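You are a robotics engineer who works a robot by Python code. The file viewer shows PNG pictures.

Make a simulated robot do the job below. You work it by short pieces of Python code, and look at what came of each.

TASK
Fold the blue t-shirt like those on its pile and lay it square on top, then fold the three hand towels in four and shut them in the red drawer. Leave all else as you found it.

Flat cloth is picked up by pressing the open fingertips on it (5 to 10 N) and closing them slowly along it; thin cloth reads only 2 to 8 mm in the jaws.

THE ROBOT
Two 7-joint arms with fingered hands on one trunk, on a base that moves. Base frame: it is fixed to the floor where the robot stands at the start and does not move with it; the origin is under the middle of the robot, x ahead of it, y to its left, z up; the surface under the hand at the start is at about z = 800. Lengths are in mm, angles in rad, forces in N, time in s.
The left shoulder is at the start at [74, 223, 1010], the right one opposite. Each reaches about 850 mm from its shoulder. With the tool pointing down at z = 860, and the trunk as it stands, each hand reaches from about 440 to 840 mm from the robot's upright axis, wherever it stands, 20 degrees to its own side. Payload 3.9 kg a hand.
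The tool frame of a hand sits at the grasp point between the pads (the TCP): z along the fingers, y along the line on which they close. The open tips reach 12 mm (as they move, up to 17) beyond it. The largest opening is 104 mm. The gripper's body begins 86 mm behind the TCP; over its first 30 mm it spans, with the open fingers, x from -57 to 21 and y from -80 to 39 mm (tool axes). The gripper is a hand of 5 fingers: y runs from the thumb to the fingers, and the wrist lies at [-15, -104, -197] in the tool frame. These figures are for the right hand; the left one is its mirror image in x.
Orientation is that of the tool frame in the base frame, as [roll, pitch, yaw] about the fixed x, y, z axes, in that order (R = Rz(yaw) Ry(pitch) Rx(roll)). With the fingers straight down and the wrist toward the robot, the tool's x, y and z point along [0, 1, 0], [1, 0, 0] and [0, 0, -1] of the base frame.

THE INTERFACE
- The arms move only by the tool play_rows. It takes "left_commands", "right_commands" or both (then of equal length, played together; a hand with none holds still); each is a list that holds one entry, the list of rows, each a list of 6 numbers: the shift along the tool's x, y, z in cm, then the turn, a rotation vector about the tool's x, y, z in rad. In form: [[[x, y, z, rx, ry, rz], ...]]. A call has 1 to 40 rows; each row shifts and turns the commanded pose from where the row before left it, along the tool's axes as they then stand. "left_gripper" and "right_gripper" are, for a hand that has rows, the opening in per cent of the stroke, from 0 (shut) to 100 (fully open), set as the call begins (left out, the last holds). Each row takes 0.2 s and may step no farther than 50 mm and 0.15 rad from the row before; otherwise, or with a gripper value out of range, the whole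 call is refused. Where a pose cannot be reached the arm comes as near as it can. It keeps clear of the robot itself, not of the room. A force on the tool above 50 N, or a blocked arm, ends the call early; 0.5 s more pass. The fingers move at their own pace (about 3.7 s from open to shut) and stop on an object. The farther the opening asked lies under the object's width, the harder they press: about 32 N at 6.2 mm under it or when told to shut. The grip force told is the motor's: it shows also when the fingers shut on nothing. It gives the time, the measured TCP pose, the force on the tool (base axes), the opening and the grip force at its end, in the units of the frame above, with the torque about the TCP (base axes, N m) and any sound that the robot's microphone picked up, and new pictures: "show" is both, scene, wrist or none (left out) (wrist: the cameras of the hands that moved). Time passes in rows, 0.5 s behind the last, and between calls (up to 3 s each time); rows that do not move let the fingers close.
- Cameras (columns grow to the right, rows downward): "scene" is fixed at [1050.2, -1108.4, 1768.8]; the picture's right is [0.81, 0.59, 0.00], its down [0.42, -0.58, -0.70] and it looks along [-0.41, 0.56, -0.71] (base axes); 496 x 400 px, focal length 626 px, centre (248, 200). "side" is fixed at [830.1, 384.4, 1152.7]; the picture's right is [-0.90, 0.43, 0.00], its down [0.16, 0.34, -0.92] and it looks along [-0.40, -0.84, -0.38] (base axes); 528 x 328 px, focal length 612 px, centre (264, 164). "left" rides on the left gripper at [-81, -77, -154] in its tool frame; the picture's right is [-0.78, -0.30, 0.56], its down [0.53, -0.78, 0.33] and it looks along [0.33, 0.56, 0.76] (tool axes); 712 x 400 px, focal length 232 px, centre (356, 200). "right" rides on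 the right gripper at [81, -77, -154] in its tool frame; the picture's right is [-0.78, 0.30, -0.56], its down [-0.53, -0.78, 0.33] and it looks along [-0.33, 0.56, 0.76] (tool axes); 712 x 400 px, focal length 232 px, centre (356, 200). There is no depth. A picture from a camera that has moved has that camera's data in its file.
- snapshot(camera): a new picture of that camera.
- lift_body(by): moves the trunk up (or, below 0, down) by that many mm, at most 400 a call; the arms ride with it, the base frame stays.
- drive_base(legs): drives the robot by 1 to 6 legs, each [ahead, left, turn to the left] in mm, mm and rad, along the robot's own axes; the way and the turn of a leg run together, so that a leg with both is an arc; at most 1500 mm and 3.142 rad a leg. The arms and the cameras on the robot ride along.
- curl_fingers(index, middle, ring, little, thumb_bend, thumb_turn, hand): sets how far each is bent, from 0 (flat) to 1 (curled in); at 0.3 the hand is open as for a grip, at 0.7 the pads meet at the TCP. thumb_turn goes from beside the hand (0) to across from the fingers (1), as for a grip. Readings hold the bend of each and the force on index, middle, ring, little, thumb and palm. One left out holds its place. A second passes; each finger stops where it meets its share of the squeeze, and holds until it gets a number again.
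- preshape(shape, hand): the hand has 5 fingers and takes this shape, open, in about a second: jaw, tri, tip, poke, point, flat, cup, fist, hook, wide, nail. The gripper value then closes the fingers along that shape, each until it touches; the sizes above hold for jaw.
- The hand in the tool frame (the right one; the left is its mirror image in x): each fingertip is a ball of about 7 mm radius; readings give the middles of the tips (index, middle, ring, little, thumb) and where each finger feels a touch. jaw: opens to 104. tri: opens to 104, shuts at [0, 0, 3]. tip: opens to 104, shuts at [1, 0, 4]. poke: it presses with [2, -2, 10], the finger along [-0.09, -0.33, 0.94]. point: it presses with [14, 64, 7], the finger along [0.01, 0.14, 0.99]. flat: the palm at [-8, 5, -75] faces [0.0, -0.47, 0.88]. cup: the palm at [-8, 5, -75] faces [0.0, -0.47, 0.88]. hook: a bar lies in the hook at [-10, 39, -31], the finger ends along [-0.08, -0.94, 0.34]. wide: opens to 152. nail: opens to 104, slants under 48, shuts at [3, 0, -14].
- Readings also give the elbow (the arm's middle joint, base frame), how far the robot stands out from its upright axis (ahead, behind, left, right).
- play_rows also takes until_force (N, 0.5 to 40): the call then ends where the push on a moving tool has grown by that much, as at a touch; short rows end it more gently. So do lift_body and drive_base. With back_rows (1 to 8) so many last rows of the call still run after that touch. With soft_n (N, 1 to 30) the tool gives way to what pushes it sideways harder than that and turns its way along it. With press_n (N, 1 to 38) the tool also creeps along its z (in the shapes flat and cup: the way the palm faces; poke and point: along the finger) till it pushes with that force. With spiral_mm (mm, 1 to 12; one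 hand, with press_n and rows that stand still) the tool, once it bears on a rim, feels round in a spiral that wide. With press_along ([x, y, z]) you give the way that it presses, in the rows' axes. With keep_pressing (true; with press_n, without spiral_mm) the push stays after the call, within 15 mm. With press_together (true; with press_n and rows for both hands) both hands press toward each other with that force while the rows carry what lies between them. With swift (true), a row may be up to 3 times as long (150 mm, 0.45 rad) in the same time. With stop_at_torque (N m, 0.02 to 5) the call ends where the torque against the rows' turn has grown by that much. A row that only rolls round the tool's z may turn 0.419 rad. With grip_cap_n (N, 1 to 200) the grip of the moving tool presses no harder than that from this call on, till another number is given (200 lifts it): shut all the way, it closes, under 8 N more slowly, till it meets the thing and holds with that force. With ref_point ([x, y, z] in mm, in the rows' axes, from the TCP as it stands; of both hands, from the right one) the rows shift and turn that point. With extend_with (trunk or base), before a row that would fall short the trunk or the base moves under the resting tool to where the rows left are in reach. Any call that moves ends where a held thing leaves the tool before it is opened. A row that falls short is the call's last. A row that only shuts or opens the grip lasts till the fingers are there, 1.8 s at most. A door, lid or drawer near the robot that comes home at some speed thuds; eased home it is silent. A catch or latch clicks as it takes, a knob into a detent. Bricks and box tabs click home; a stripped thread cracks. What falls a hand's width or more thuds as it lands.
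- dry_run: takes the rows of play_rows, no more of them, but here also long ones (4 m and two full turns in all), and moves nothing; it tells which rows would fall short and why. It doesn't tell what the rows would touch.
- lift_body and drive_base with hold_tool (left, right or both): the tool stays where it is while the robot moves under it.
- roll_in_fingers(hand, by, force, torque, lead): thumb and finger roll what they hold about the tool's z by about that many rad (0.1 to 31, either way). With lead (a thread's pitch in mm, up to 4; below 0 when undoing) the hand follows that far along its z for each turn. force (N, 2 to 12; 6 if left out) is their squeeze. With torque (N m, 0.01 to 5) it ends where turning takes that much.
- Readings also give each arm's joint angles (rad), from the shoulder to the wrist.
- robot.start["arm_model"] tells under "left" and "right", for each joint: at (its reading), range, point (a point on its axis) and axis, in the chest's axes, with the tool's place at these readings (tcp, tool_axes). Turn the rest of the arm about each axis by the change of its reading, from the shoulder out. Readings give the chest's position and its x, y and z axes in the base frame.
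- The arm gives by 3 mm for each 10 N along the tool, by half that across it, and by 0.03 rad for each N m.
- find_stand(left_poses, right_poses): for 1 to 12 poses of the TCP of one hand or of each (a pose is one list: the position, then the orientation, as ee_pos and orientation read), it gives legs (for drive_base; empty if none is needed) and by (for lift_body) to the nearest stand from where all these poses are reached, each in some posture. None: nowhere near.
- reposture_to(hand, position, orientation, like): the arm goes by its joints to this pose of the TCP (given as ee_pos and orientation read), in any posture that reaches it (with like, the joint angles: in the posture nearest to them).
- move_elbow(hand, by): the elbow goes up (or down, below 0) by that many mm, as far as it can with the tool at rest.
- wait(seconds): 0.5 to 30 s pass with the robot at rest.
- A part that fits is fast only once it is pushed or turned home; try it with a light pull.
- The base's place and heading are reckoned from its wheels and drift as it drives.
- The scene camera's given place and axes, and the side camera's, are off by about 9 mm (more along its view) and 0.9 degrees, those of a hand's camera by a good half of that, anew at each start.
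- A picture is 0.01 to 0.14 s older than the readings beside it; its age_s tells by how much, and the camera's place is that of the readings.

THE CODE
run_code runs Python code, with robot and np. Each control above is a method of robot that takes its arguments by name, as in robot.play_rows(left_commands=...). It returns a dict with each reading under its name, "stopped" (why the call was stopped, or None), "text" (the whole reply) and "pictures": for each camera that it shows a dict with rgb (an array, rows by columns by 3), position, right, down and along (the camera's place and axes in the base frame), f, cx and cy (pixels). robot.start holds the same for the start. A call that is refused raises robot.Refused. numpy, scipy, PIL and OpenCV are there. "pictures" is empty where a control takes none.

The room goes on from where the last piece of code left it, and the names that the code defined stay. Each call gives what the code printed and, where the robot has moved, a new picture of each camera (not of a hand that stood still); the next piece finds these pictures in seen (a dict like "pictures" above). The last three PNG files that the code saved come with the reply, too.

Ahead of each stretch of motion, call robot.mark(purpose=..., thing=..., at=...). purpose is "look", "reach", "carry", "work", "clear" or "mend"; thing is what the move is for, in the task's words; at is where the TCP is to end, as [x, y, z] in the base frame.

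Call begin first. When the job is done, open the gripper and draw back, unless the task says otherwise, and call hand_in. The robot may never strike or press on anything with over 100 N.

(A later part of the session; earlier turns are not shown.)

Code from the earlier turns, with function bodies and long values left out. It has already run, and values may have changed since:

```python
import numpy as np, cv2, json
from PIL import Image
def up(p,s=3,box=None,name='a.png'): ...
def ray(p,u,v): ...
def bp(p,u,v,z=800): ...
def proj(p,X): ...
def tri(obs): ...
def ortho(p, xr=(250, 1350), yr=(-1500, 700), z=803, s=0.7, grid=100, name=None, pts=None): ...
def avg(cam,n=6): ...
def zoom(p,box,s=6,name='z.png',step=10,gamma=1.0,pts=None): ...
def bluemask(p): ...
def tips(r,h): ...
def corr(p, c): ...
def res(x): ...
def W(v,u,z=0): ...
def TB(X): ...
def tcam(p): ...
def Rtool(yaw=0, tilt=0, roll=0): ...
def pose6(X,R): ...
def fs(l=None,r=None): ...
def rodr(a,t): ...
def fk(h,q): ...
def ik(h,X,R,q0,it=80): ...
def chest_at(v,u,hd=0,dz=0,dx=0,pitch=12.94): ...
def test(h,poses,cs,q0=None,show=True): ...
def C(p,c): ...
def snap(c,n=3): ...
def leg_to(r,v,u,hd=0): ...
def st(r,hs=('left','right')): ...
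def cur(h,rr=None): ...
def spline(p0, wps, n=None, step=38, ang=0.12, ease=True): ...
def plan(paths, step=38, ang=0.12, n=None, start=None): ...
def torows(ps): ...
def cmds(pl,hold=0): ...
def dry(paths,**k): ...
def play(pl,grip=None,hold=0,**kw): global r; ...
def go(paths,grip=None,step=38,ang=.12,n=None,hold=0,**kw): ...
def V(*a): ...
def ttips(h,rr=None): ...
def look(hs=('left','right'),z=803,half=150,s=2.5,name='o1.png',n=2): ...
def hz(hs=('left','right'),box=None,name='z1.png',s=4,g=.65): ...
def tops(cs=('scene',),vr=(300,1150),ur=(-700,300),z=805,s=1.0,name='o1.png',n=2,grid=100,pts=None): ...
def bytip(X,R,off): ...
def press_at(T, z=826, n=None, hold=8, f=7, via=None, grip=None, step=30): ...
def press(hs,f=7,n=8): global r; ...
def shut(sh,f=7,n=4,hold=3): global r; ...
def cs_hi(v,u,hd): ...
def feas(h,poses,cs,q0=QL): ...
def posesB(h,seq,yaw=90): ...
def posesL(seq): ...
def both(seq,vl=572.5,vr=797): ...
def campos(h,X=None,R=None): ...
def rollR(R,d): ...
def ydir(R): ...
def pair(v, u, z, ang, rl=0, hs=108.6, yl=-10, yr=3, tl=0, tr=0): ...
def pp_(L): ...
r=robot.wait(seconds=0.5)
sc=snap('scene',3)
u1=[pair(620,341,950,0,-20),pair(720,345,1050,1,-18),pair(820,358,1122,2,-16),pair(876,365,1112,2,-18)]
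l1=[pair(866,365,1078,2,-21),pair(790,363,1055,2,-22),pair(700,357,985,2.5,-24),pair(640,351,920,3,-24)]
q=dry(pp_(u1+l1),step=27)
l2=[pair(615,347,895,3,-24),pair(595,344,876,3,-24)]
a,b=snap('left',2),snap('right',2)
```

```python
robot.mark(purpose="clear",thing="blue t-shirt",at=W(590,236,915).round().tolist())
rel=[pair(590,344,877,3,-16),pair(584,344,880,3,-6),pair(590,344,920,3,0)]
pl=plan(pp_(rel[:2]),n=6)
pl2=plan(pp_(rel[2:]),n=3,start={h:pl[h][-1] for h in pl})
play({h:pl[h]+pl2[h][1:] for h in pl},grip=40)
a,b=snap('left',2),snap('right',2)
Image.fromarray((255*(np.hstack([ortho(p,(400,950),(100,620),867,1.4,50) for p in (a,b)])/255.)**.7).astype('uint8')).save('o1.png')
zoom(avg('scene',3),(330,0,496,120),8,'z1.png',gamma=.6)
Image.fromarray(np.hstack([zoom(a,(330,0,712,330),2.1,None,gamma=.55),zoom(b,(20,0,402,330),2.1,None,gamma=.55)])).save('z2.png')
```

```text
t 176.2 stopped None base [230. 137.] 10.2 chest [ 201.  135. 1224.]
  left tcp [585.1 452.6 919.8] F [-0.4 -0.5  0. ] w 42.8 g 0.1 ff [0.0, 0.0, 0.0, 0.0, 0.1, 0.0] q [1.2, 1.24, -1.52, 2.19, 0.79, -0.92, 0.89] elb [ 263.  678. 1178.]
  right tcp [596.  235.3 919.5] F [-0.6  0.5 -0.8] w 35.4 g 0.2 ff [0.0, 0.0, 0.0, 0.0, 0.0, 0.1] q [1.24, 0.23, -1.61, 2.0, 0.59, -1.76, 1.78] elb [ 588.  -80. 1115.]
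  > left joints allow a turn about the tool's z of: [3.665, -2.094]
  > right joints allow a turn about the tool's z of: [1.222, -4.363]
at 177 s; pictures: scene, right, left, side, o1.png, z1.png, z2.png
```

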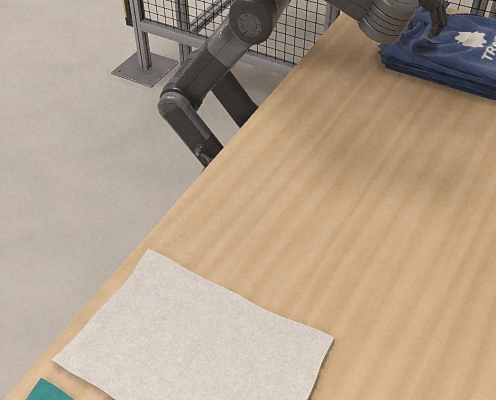

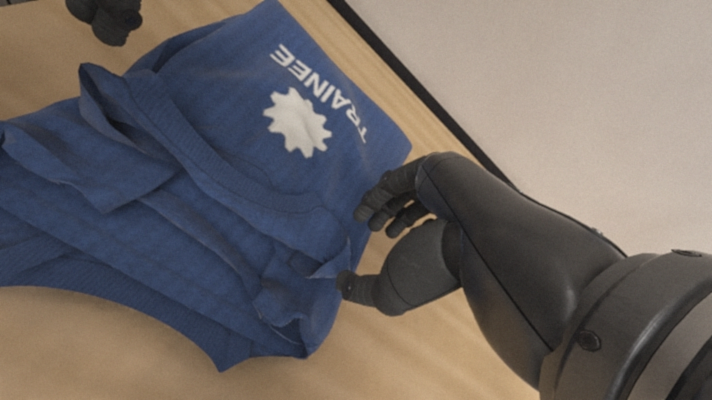

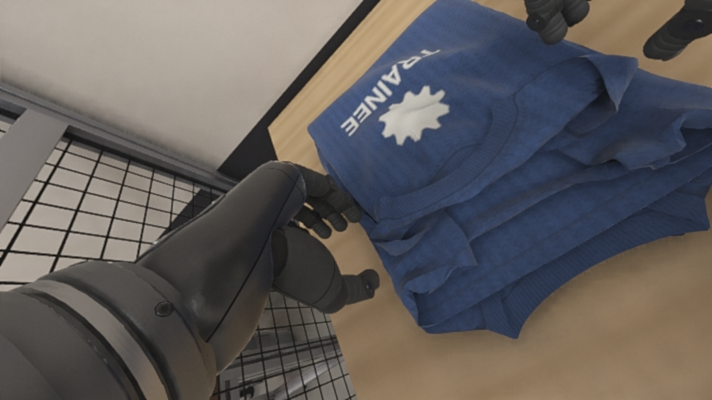

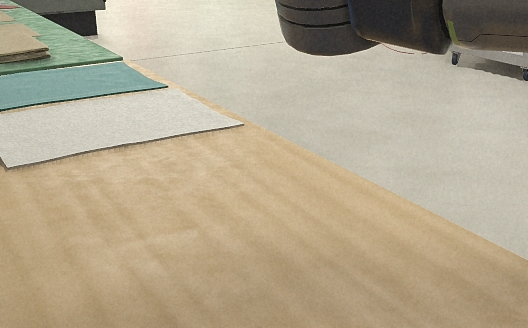

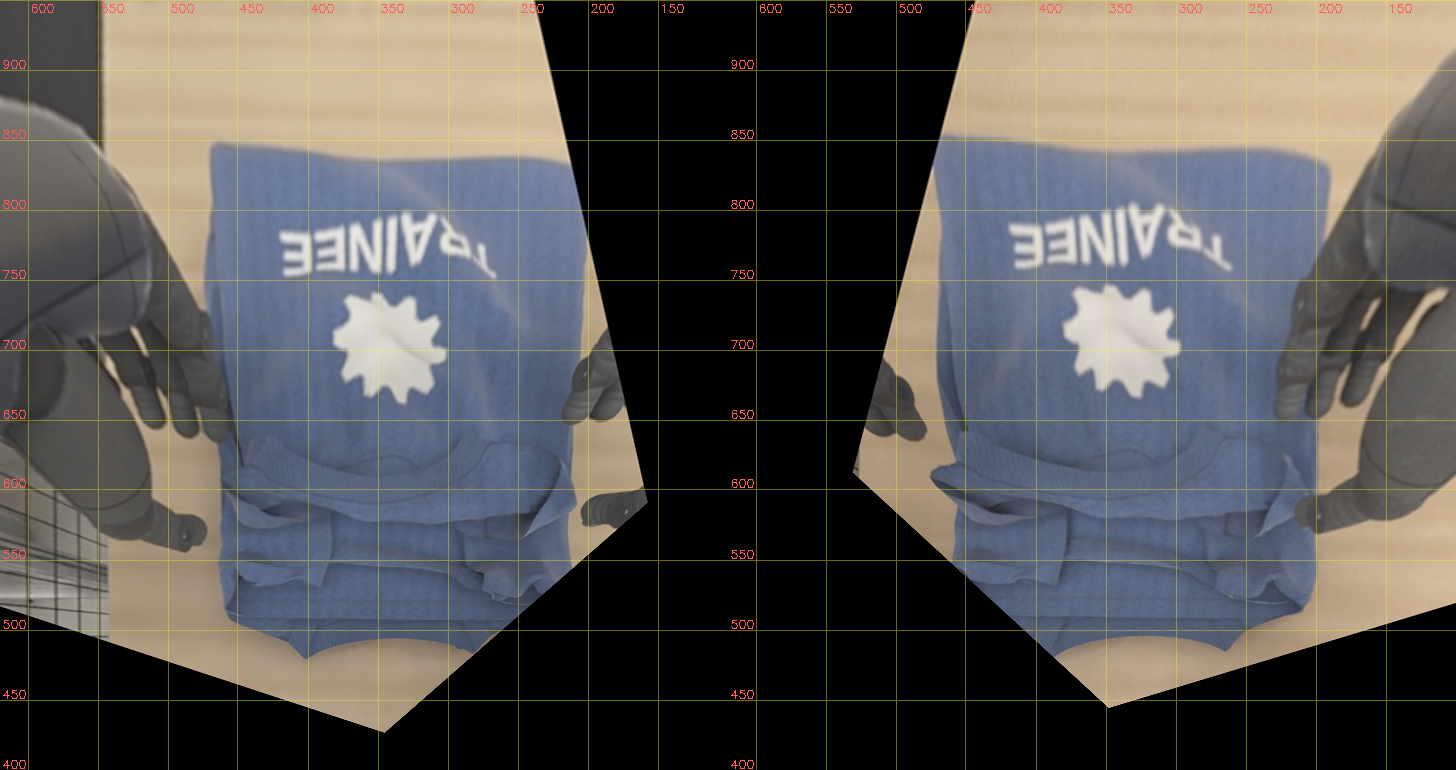

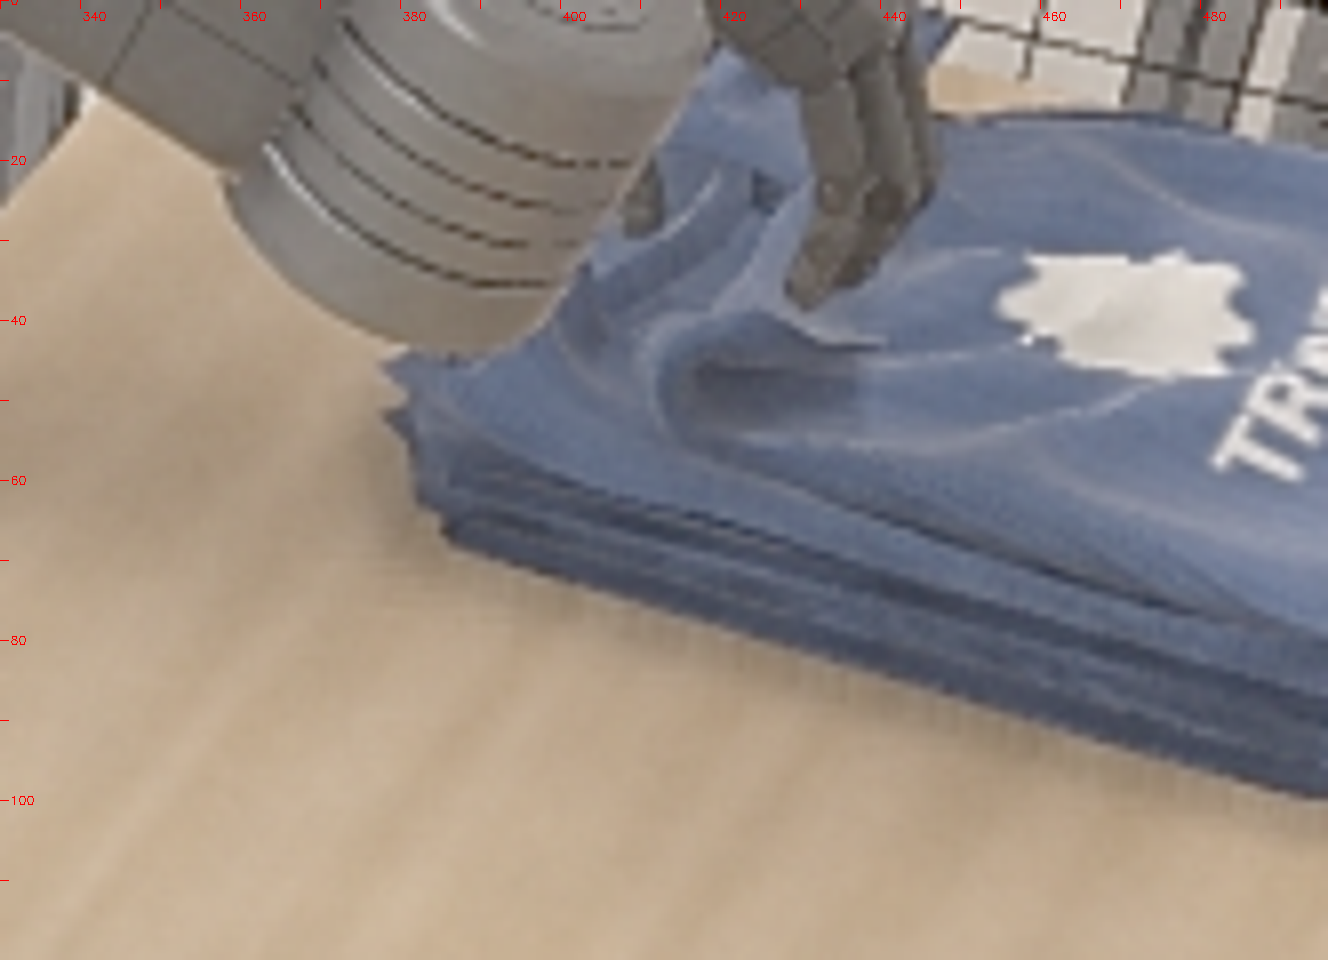

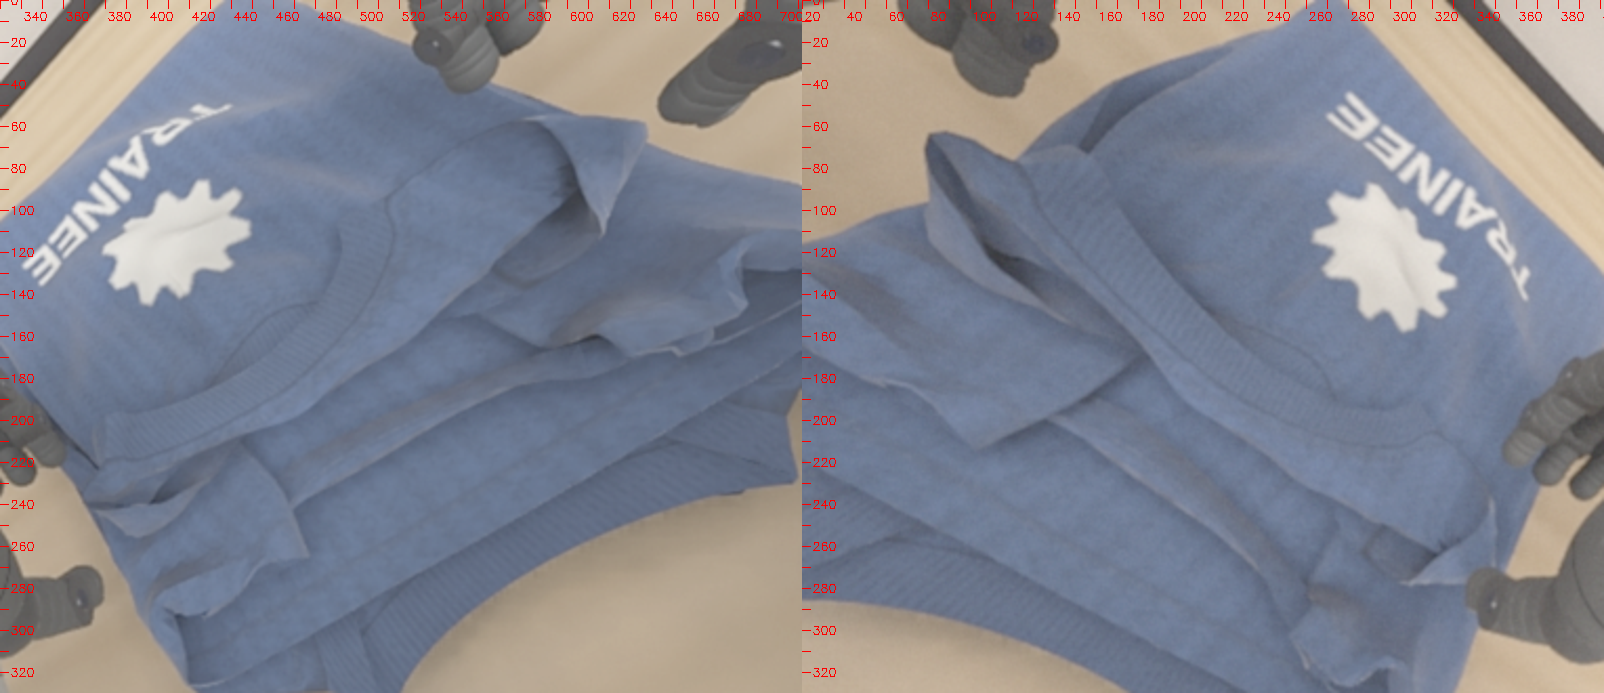

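```python
st(r)
```

```text
t 176.2 stopped None base [230. 137.] 10.2 chest [ 201.  135. 1224.]
  left tcp [585.1 452.6 919.8] F [-0.4 -0.5  0. ] w 42.8 g 0.1 ff [0.0, 0.0, 0.0, 0.0, 0.1, 0.0] q [1.2, 1.24, -1.52, 2.19, 0.79, -0.92, 0.89] elb [ 263.  678. 1178.]
  right tcp [596.  235.3 919.5] F [-0.6  0.5 -0.8] w 35.4 g 0.2 ff [0.0, 0.0, 0.0, 0.0, 0.0, 0.1] q [1.24, 0.23, -1.61, 2.0, 0.59, -1.76, 1.78] elb [ 588.  -80. 1115.]
  > left joints allow a turn about the tool's z of: [3.665, -2.094]
  > right joints allow a turn about the tool's z of: [1.222, -4.363]
at 177 s; pictures: none, as the robot has not moved
```

```python
pl_=snap('left',3);pr_=snap('right',3);ps=snap('scene',4);pd=snap('side',4)
Image.fromarray(np.vstack([zoom(pl_,(0,0,712,400),1.6,None,50,.7),zoom(pr_,(0,0,712,400),1.6,None,50,.7)])).save('a.png')
zoom(pd,(0,0,528,328),2.2,'b.png',20,.7)
zoom(ps,(0,0,496,400),2.2,'c.png',20,.7)
```

```text
at 177 s; pictures: a.png, b.png, c.png
```

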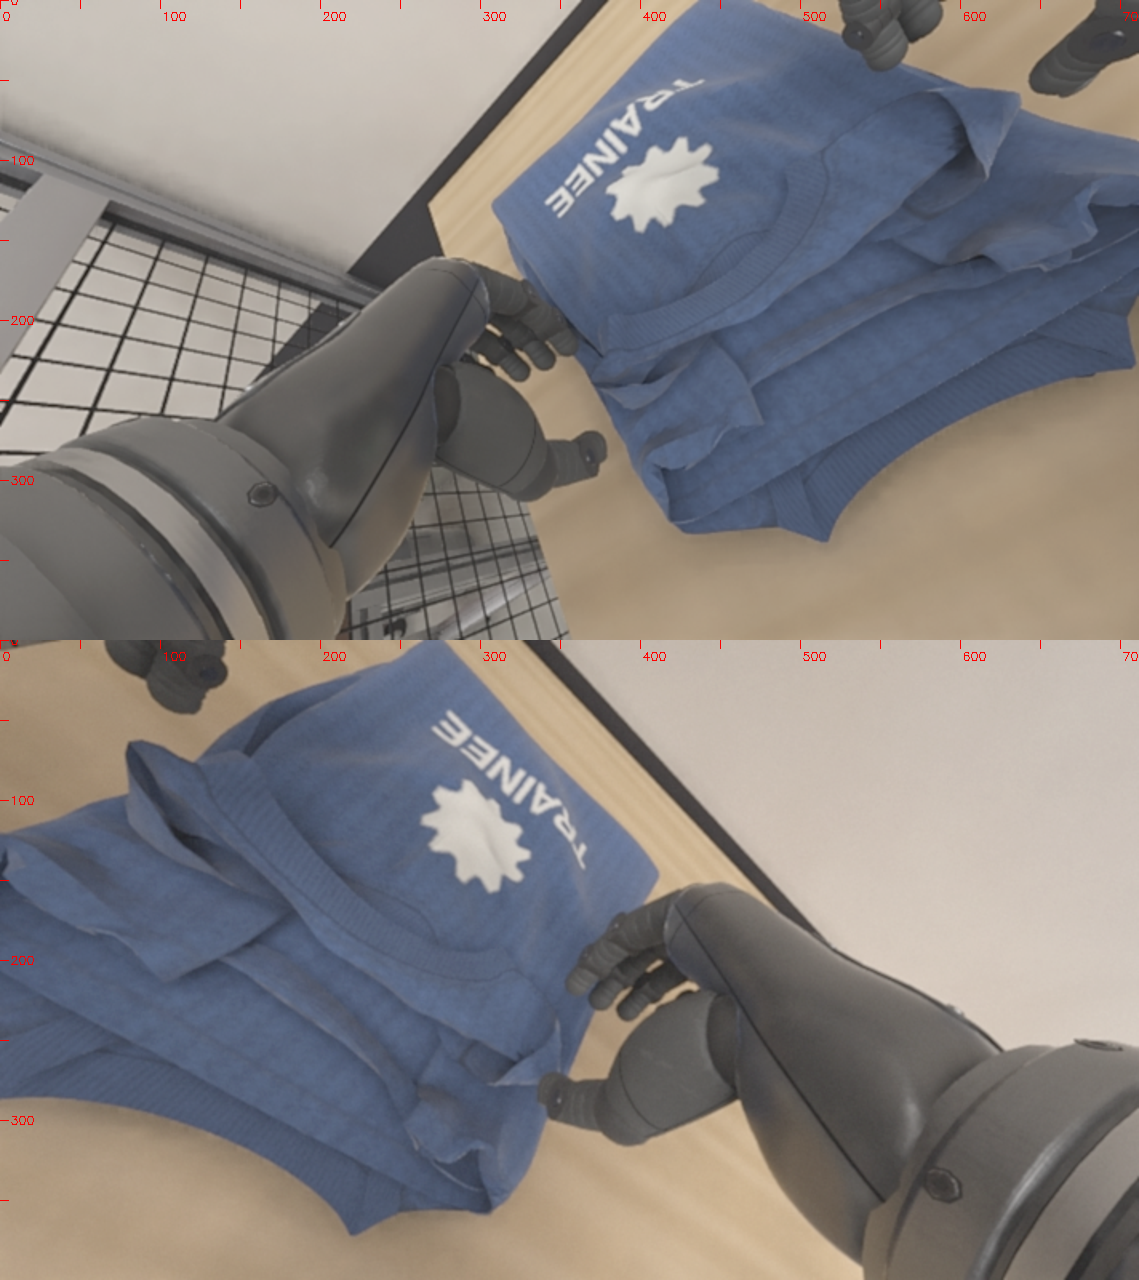

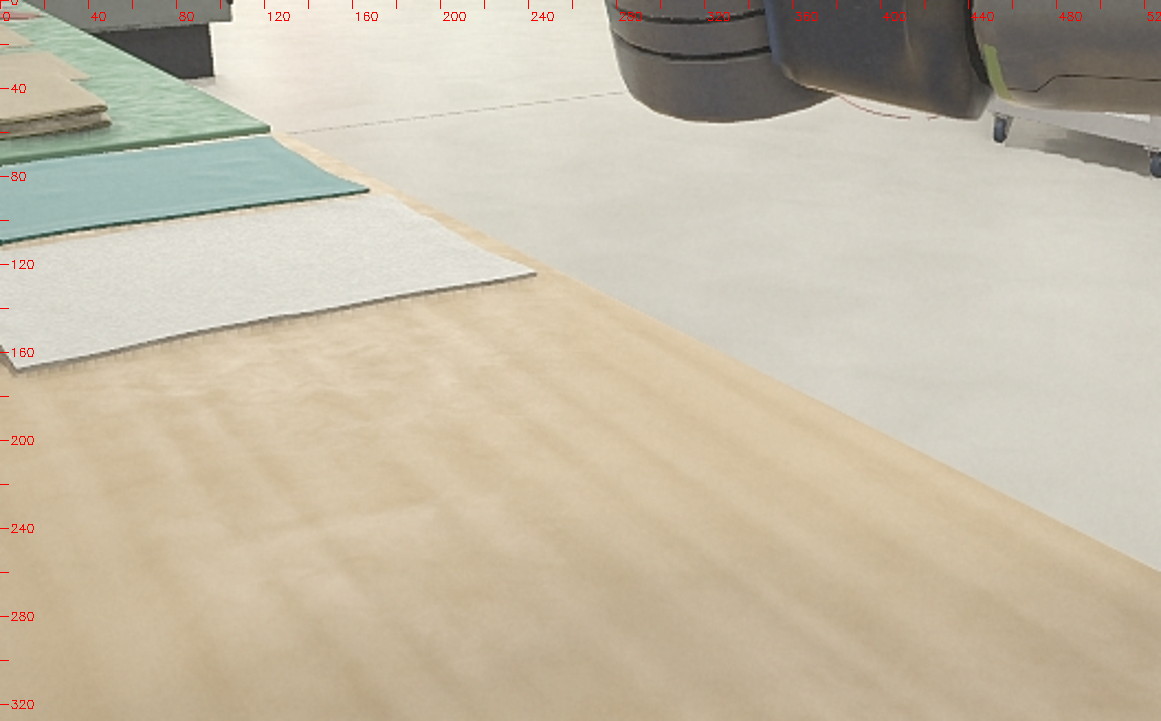

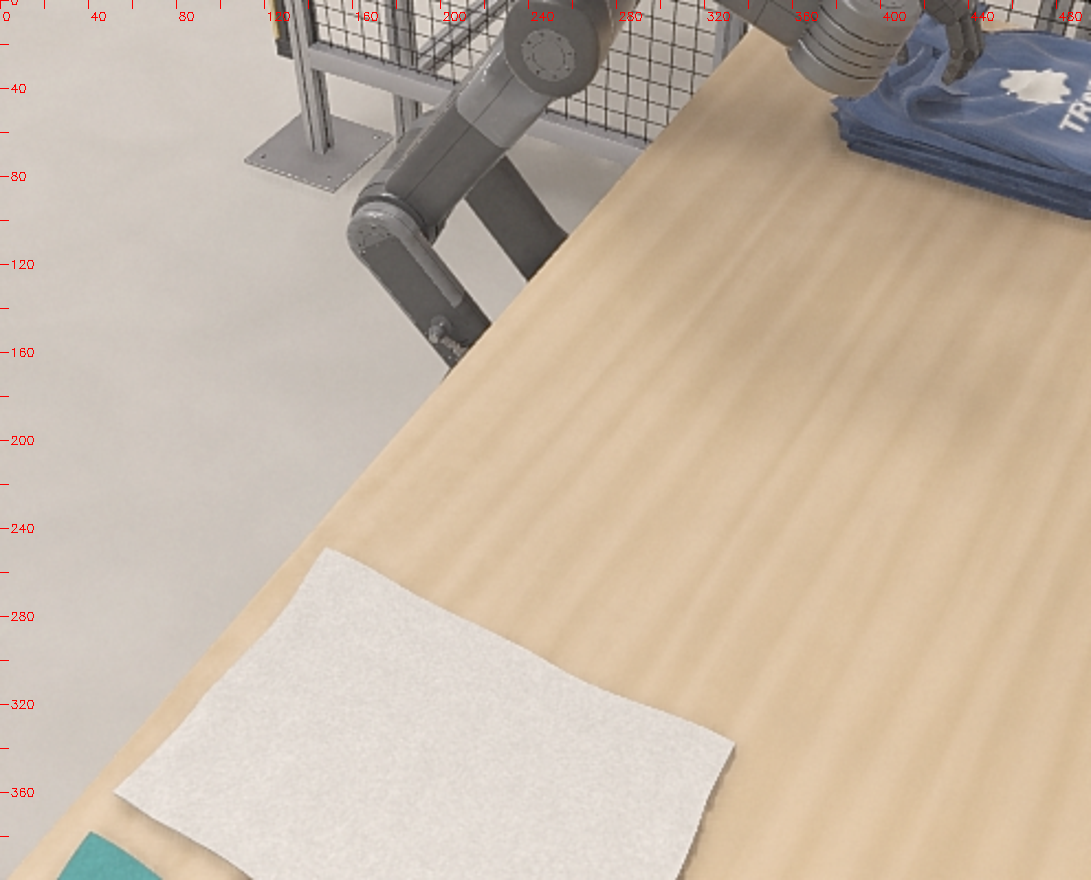

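```python
pl_=snap('left',6);pr_=snap('right',6)
zoom(pl_,(340,20,680,300),3.6,'a.png',10,.6)
zoom(pr_,(40,30,380,330),3.6,'b.png',10,.6)
a=ortho(pl_,(450,880),(170,510),872,2.0,50);b=ortho(pr_,(450,880),(170,510),872,2.0,50)
Image.fromarray((255*(np.hstack([a,b])/255.)**.7).astype('uint8')).save('c.png')
print(ttips('left').round(),ttips('right').round())
```

```text
[[612. 444. 917.]
 [614. 459. 916.]
 [617. 476. 920.]
 [621. 492. 932.]
 [557. 456. 917.]] [[621. 244. 915.]
 [624. 227. 915.]
 [625. 211. 919.]
 [630. 195. 931.]
 [570. 233. 917.]]
at 177 s; pictures: a.png, b.png, c.png
```

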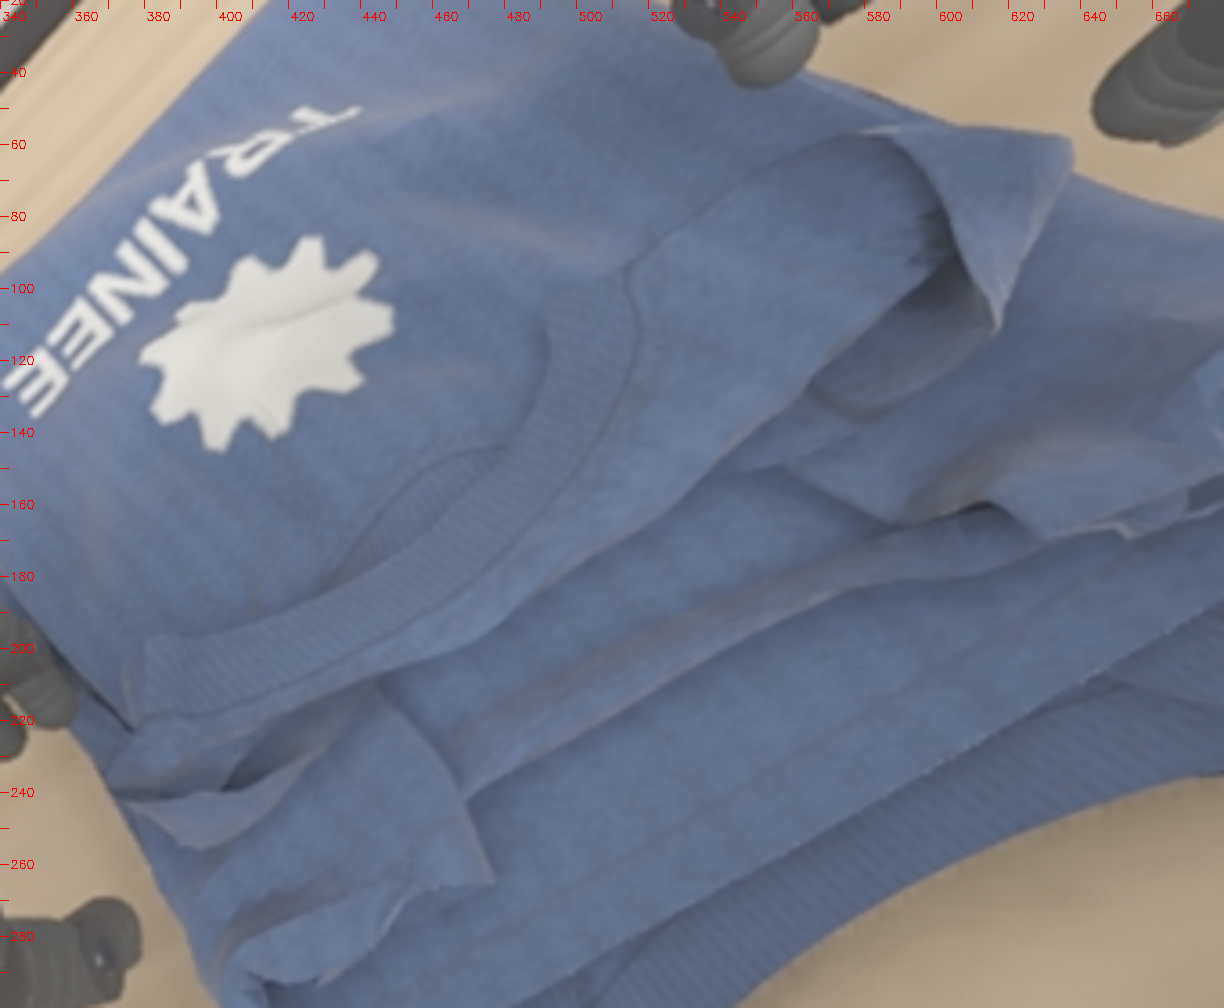

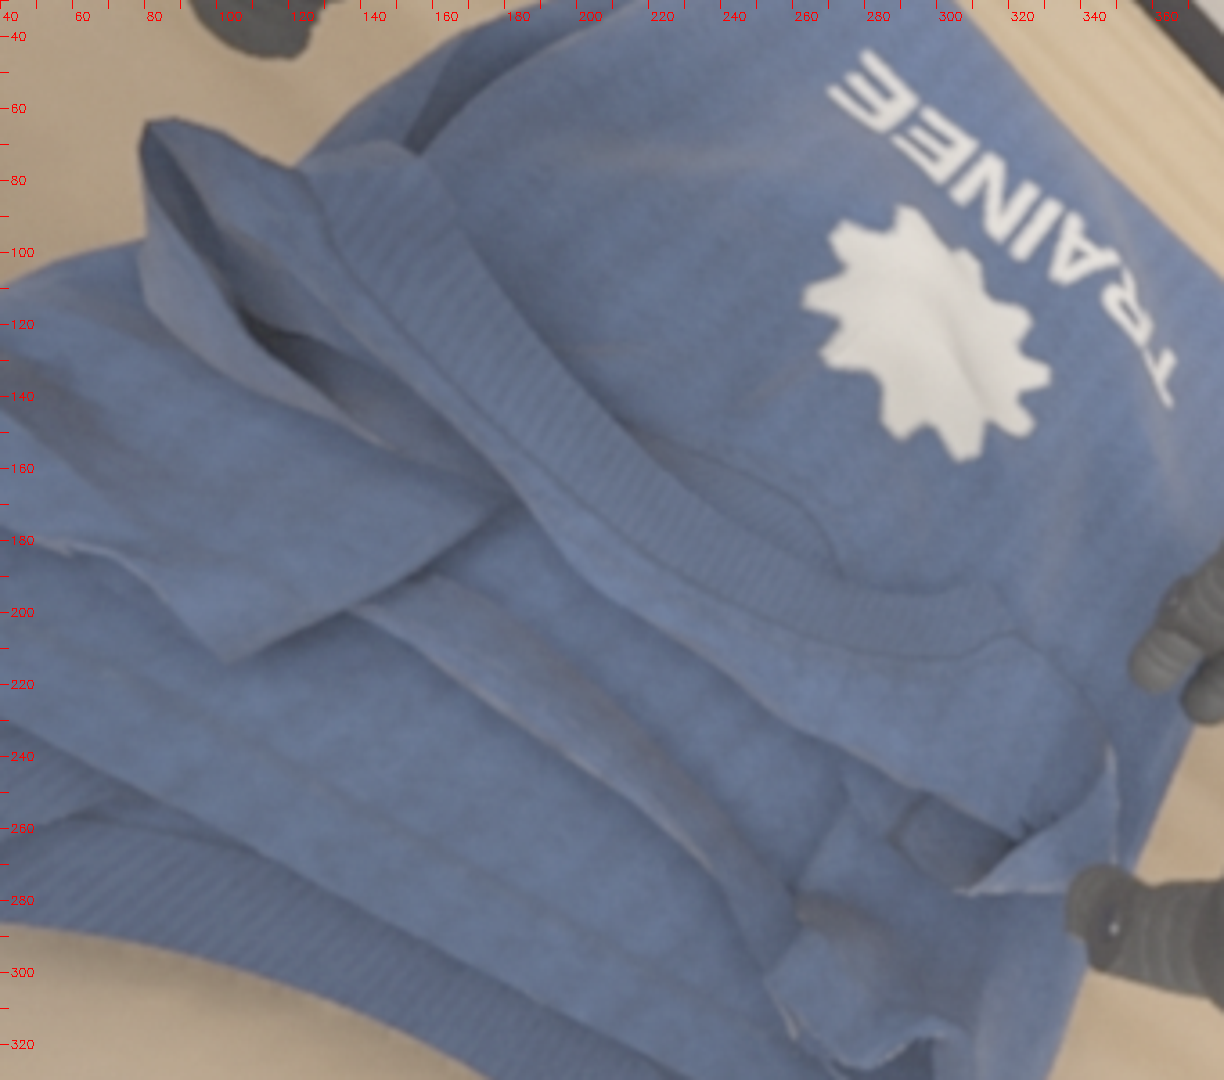

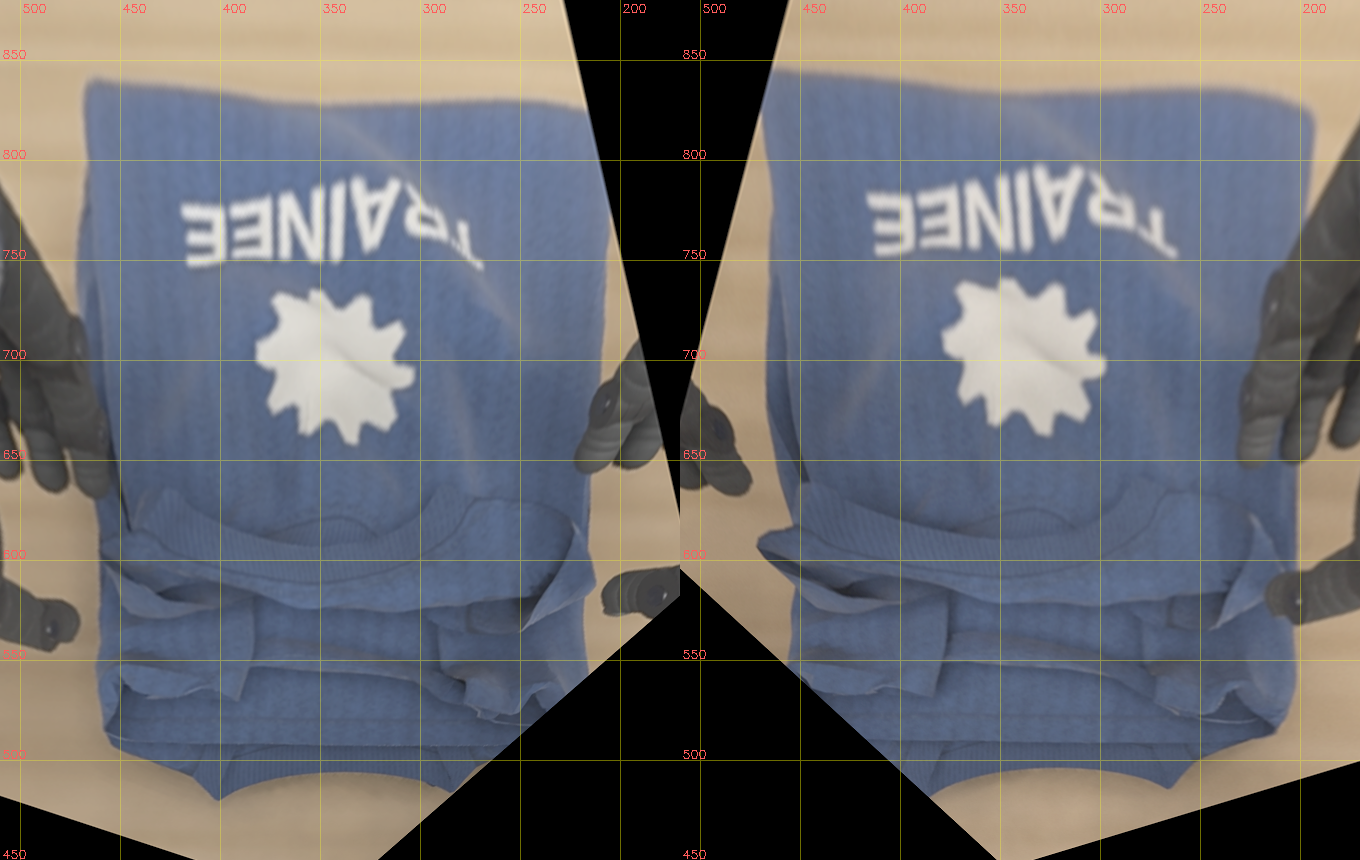

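```python
for nm,a,b in [('Rneck seam',(513,96),(323,207)),('Rneck in',(490,101),(311,193)),('Lneck in',(381,198),(152,71)),('Rsh tip',(617,111),(306,277)),('Rsh top',(580,57),(348,238)),('Lsh',(370,238),(80,65)),('front rib x R',(482,144),(275,190)),('front rib x L',(429,184),(214,147)),('gear near',(400,145),(264,113)),('gear R',(450,108),(308,157)),('flapL',(477,265),(103,213))]:
    X,e=tri([(pl_,*a),(pr_,*b)]);print(nm,X.round(),e)
```

```text
Rneck seam [650. 259. 843.] [array([-0.8, -0.5]), array([-0.4,  0.7])]
Rneck in [647. 282. 861.] [array([1.8, 1.1]), array([ 0.8, -1.7])]
Lneck in [609. 417. 916.] [array([-1.9, -1.8]), array([-1.9,  2.9])]
Rsh tip [570. 240. 858.] [array([-0.2, -0. ]), array([-0.1,  0.1])]
Rsh top [618. 226. 876.] [array([-2.1, -1.2]), array([-0.8,  1.6])]
Lsh [593. 450. 898.] [array([-0.7, -0.6]), array([-0.8,  1.1])]
front rib x R [630. 312. 843.] [array([-1.6, -1.2]), array([-1. ,  1.7])]
front rib x L [623. 379. 855.] [array([-0.7, -0.6]), array([-0.5,  0.9])]
gear near [695. 374. 852.] [array([-1. , -0.9]), array([-0.8,  1.2])]
gear R [683. 307. 856.] [array([-0.9, -0.8]), array([-0.6,  1. ])]
flapL [534. 392. 849.] [array([-0.4, -0.3]), array([-0.4,  0.5])]
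at 177 s; pictures: none, as the robot has not moved
```

```python
from scipy.ndimage import gaussian_filter as gf
def sweep(pa,pb,vr,ur,zs,s=1.5,win=9,dvs=(-3,-2,-1,0,1,2,3)):
    sc=[]
    for z in zs:
        a=ortho(pa,vr,ur,z,s,0).astype(float).mean(2);b=ortho(pb,vr,ur,z,s,0).astype(float).mean(2)
        a=gf(a,1)-gf(a,6);b=gf(b,1)-gf(b,6)
        a=a/np.sqrt(gf(a*a,4)+.3);b=b/np.sqrt(gf(b*b,4)+.3)
        sc.append(np.max([gf(a*np.roll(b,d,0),win)/np.sqrt(gf(a*a,win)*gf(np.roll(b,d,0)**2,win)+1e-6) for d in dvs],0))
    sc=np.array(sc);return np.array(zs)[sc.argmax(0)],sc.max(0)
Z,S=sweep(pl_,pr_,(470,860),(190,490),np.arange(825,925,2.5),dvs=(-9,-8,-7,-6,-5,-4,-3,-2,-1,0,1))
print('   ',list(range(460,200,-20)))
for v in range(840,480,-20):
    print(v,[ (int(Z[int((860-v)*1.5),int((490-u)*1.5)]) if S[int((860-v)*1.5),int((490-u)*1.5)]>.55 else 0) for u in range(460,200,-20)])
```

```text
[460, 440, 420, 400, 380, 360, 340, 320, 300, 280, 260, 240, 220]
840 [0, 0, 0, 0, 0, 0, 825, 0, 850, 852, 852, 855, 0]
820 [870, 867, 867, 867, 870, 867, 0, 0, 0, 852, 852, 845, 847]
800 [875, 867, 0, 0, 0, 857, 860, 0, 0, 0, 847, 847, 852]
780 [0, 867, 860, 860, 860, 857, 860, 865, 890, 892, 892, 845, 0]
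760 [0, 862, 900, 900, 0, 840, 830, 825, 0, 0, 887, 847, 0]
740 [867, 867, 900, 865, 0, 855, 842, 832, 0, 917, 0, 0, 0]
720 [865, 902, 902, 865, 912, 870, 850, 842, 860, 855, 862, 890, 0]
700 [867, 865, 865, 865, 860, 860, 847, 850, 847, 857, 845, 0, 0]
680 [865, 867, 870, 862, 852, 860, 852, 847, 855, 850, 845, 0, 852]
660 [862, 867, 865, 860, 852, 852, 855, 0, 0, 850, 0, 840, 840]
640 [0, 0, 895, 895, 825, 0, 825, 837, 850, 0, 0, 0, 0]
620 [0, 0, 832, 867, 855, 845, 847, 845, 875, 855, 855, 852, 0]
600 [850, 867, 867, 850, 845, 842, 825, 847, 850, 850, 852, 825, 862]
580 [855, 852, 860, 855, 850, 837, 832, 832, 830, 830, 837, 852, 852]
560 [855, 857, 860, 860, 852, 845, 832, 830, 835, 832, 832, 832, 832]
540 [0, 875, 867, 862, 835, 835, 830, 830, 825, 825, 855, 847, 837]
520 [0, 0, 840, 837, 835, 832, 830, 827, 827, 825, 825, 825, 0]
500 [0, 0, 0, 825, 827, 825, 835, 832, 830, 0, 0, 0, 0]
at 177 s; pictures: none, as the robot has not moved
```

```python
RLc=Rtool(-20,0,16);RRc=Rtool(20,0,16)
oL=(11,59,4);oR=(-11,59,4)
def fg(v,zl,zr,ul=428,ur=256,dl=0): return {'left':bytip((v+dl,ul,zl),RLc,oL),'right':bytip((v,ur,zr),RRc,oR)}
L=[fg(655,935,925,445,245),fg(670,885,872,dl=-10),fg(590,875,862),fg(505,868,858)]
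for p in L: print([p[h][0].round() for h in p], np.linalg.norm(campos('left',*p['left'])-campos('right',*p['right'])).round())
q=dry(pp_(L),step=40)
```

```text
[array([599., 454., 955.]), array([599., 236., 945.])] 87.0
[array([604., 437., 905.]), array([614., 247., 892.])] 61.0
[array([534., 437., 895.]), array([534., 247., 882.])] 60.0
[array([449., 437., 888.]), array([449., 247., 878.])] 60.0
10 rows: every row is in reach
left fingertips at the last pose, as now bent (base frame): [[414.0, 478.0, 877.0], [418.0, 494.0, 877.0], [422.0, 509.0, 881.0], [432.0, 524.0, 891.0], [362.0, 496.0, 894.0]]
right fingertips at the last pose, as now bent (base frame): [[433.0, 319.0, 867.0], [442.0, 304.0, 866.0], [450.0, 290.0, 870.0], [462.0, 278.0, 881.0], [389.0, 289.0, 883.0]]
at 177 s; pictures: scene, side
```

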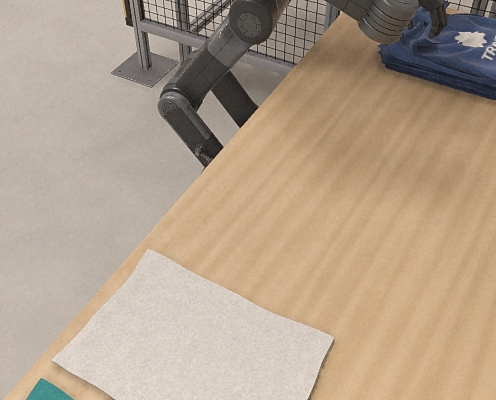

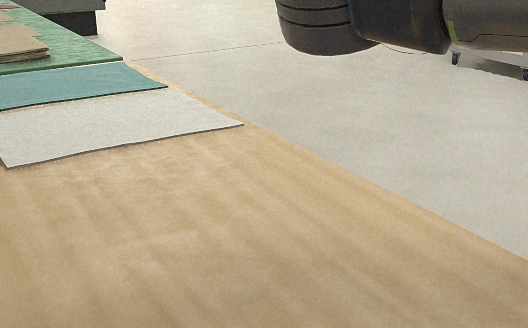

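```python
robot.mark(purpose='mend',thing='blue t-shirt',at=W(614,247,885).round().tolist())
go(pp_([fg(650,930,918,445,245),fg(668,910,898,433,253,dl=-6),fg(670,882,868,dl=-10)]),grip=100,n=10)
press(['left','right'],2,8)
print(ttips('left').round(),ttips('right').round())
pl_=snap('left',3);pr_=snap('right',3)
Image.fromarray(np.vstack([zoom(pl_,(200,0,712,400),1.8,None,50,.7),zoom(pr_,(0,0,512,400),1.8,None,50,.7)])).save('a.png')
```

```text
t 180.0 stopped None base [230. 137.] 10.2 chest [ 201.  135. 1223.]
  left tcp [603.1 436.5 902. ] F [-0.4  0.8 -0.3] w 104.0 g 0.0 ff [0.1, 0.1, 0.1, 0.0, 0.0, 0.0] q [1.33, 1.01, -1.58, 1.93, 1.2, -1.08, 0.46] elb [ 335.  655. 1175.]
  right tcp [613.8 247.3 888.1] F [-0.3  0.  -0.1] w 97.5 g 0.1 ff [0.1, 0.0, 0.0, 0.0, 0.0, 0.0] q [1.23, 0.25, -1.54, 1.76, 0.86, -1.49, 1.35] elb [ 588.  -86. 1112.]
  > left joints allow a turn about the tool's z of: [3.142, -2.618]
  > right joints allow a turn about the tool's z of: [2.094, -2.793]
t 182.4 stopped None base [230. 137.] 10.2 chest [ 201.  135. 1223.]
  left tcp [601.6 436.9 894.5] F [-0.5  0.9  0. ] w 104.0 g 0.0 ff [0.0, 0.1, 0.1, 0.0, 0.1, 0.1] q [1.31, 1.01, -1.59, 1.93, 1.19, -1.06, 0.46] elb [ 334.  655. 1172.]
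  right tcp [612.2 246.9 880.7] F [-0.9  0.1 -0.3] w 97.5 g 0.0 ff [0.1, 0.1, 0.1, 0.0, 0.0, 0.1] q [1.22, 0.25, -1.55, 1.75, 0.85, -1.48, 1.35] elb [ 586.  -87. 1108.]
  > left joints allow a turn about the tool's z of: [3.142, -2.618]
  > right joints allow a turn about the tool's z of: [2.094, -2.793]
[[651. 413. 875.]
 [658. 428. 875.]
 [666. 444. 877.]
 [672. 456. 896.]
 [548. 456. 908.]] [[658. 270. 862.]
 [668. 256. 861.]
 [675. 241. 864.]
 [684. 227. 884.]
 [558. 227. 895.]]
at 187 s; pictures: scene, right, left, side, a.png
```

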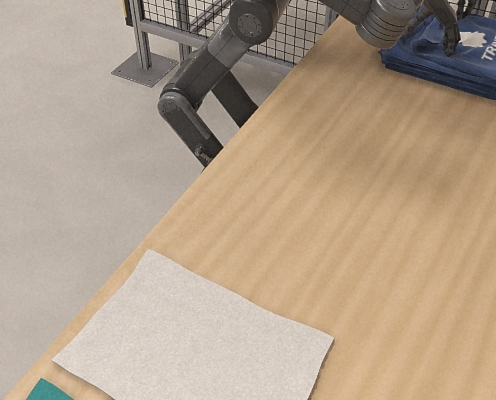

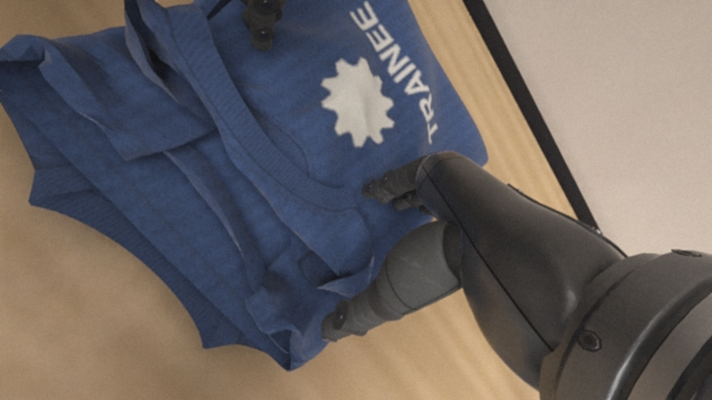

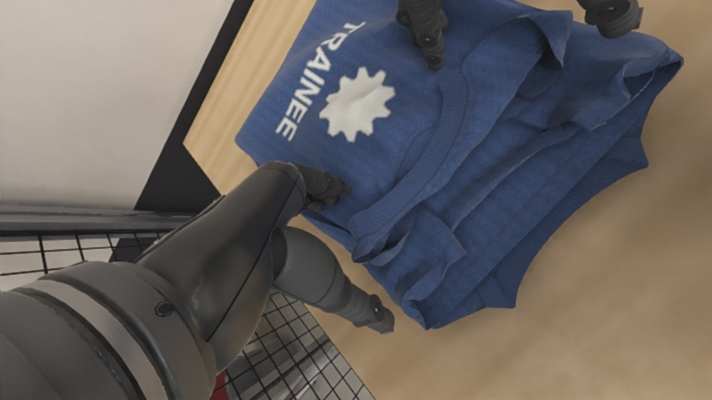

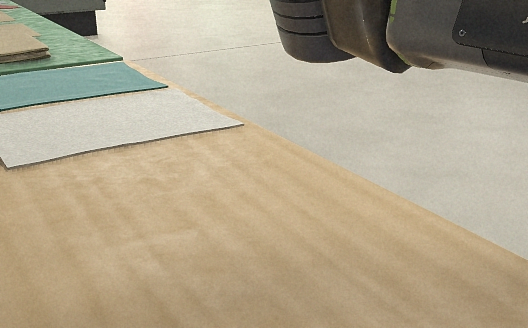

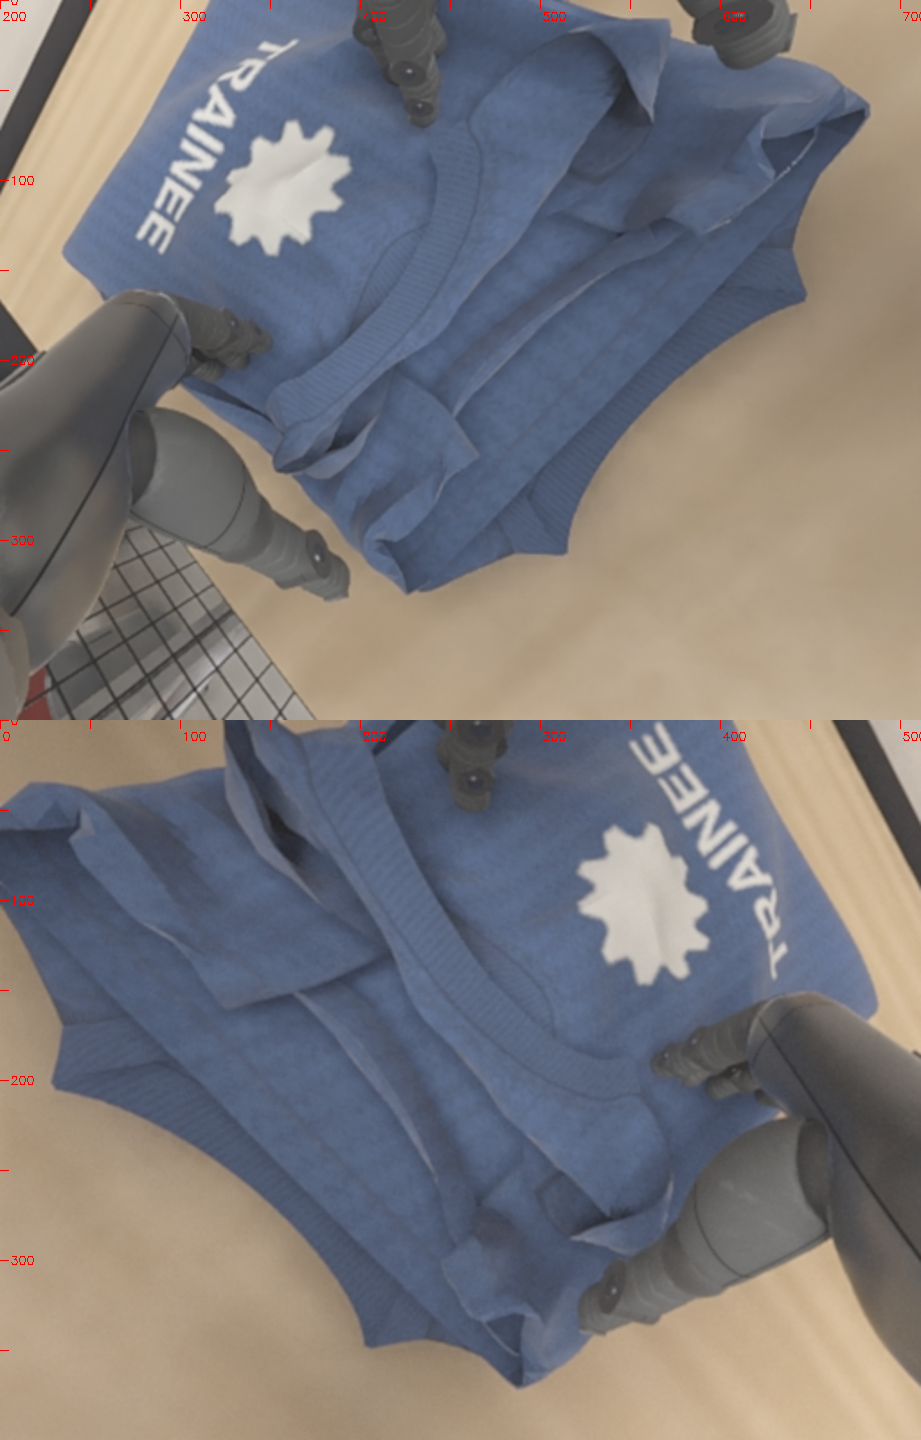

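```python
X,R=cur('right');XL,RL_=cur('left')
go({'right':[(X+V(0,0,-18),R)],'left':[(XL+V(0,0,-5),RL_)]},n=6,until_force=1.5)
print(ttips('left').round(),ttips('right').round())
pl_=snap('left',3);pr_=snap('right',3)
Image.fromarray(np.hstack([zoom(pl_,(380,0,580,160),3.5,None,20,.7),zoom(pr_,(260,130,460,290),3.5,None,20,.7)])).save('a.png')
```

```text
t 190.4 stopped stopped in row 4 (right hand): the force on the tool changed by as much as was asked; the commanded pose now lies on the row's line, as far along as the tool got base [230. 137.] 10.2 chest [ 201.  135. 1223.]
  right tcp [612.6 246.9 875. ] F [-1.1  0.1  1.6] w 98.9 g 0.1 ff [0.0, 0.0, 0.1, 0.1, 0.0, 0.0] q [1.2, 0.25, -1.55, 1.75, 0.83, -1.48, 1.35] elb [ 585.  -87. 1105.]
  left tcp [602.  437.  893.3] F [-0.7  0.7 -0.5] w 104.0 g 0.0 ff [0.1, 0.0, 0.0, 0.0, 0.0, 0.0] q [1.31, 1.01, -1.58, 1.92, 1.18, -1.06, 0.46] elb [ 334.  655. 1172.]
  > left joints allow a turn about the tool's z of: [3.142, -2.618]
  > right joints allow a turn about the tool's z of: [2.094, -2.793]
  > stopped in row 4 (right hand): the force on the tool changed by as much as was asked; the commanded pose now lies on the row's line, as far along as the tool got
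[[651. 413. 874.]
 [659. 428. 873.]
 [666. 444. 876.]
 [673. 456. 895.]
 [548. 456. 907.]] [[664. 271. 856.]
 [668. 256. 855.]
 [676. 241. 858.]
 [685. 227. 879.]
 [559. 227. 889.]]
at 190 s; pictures: scene, right, side, a.png
```

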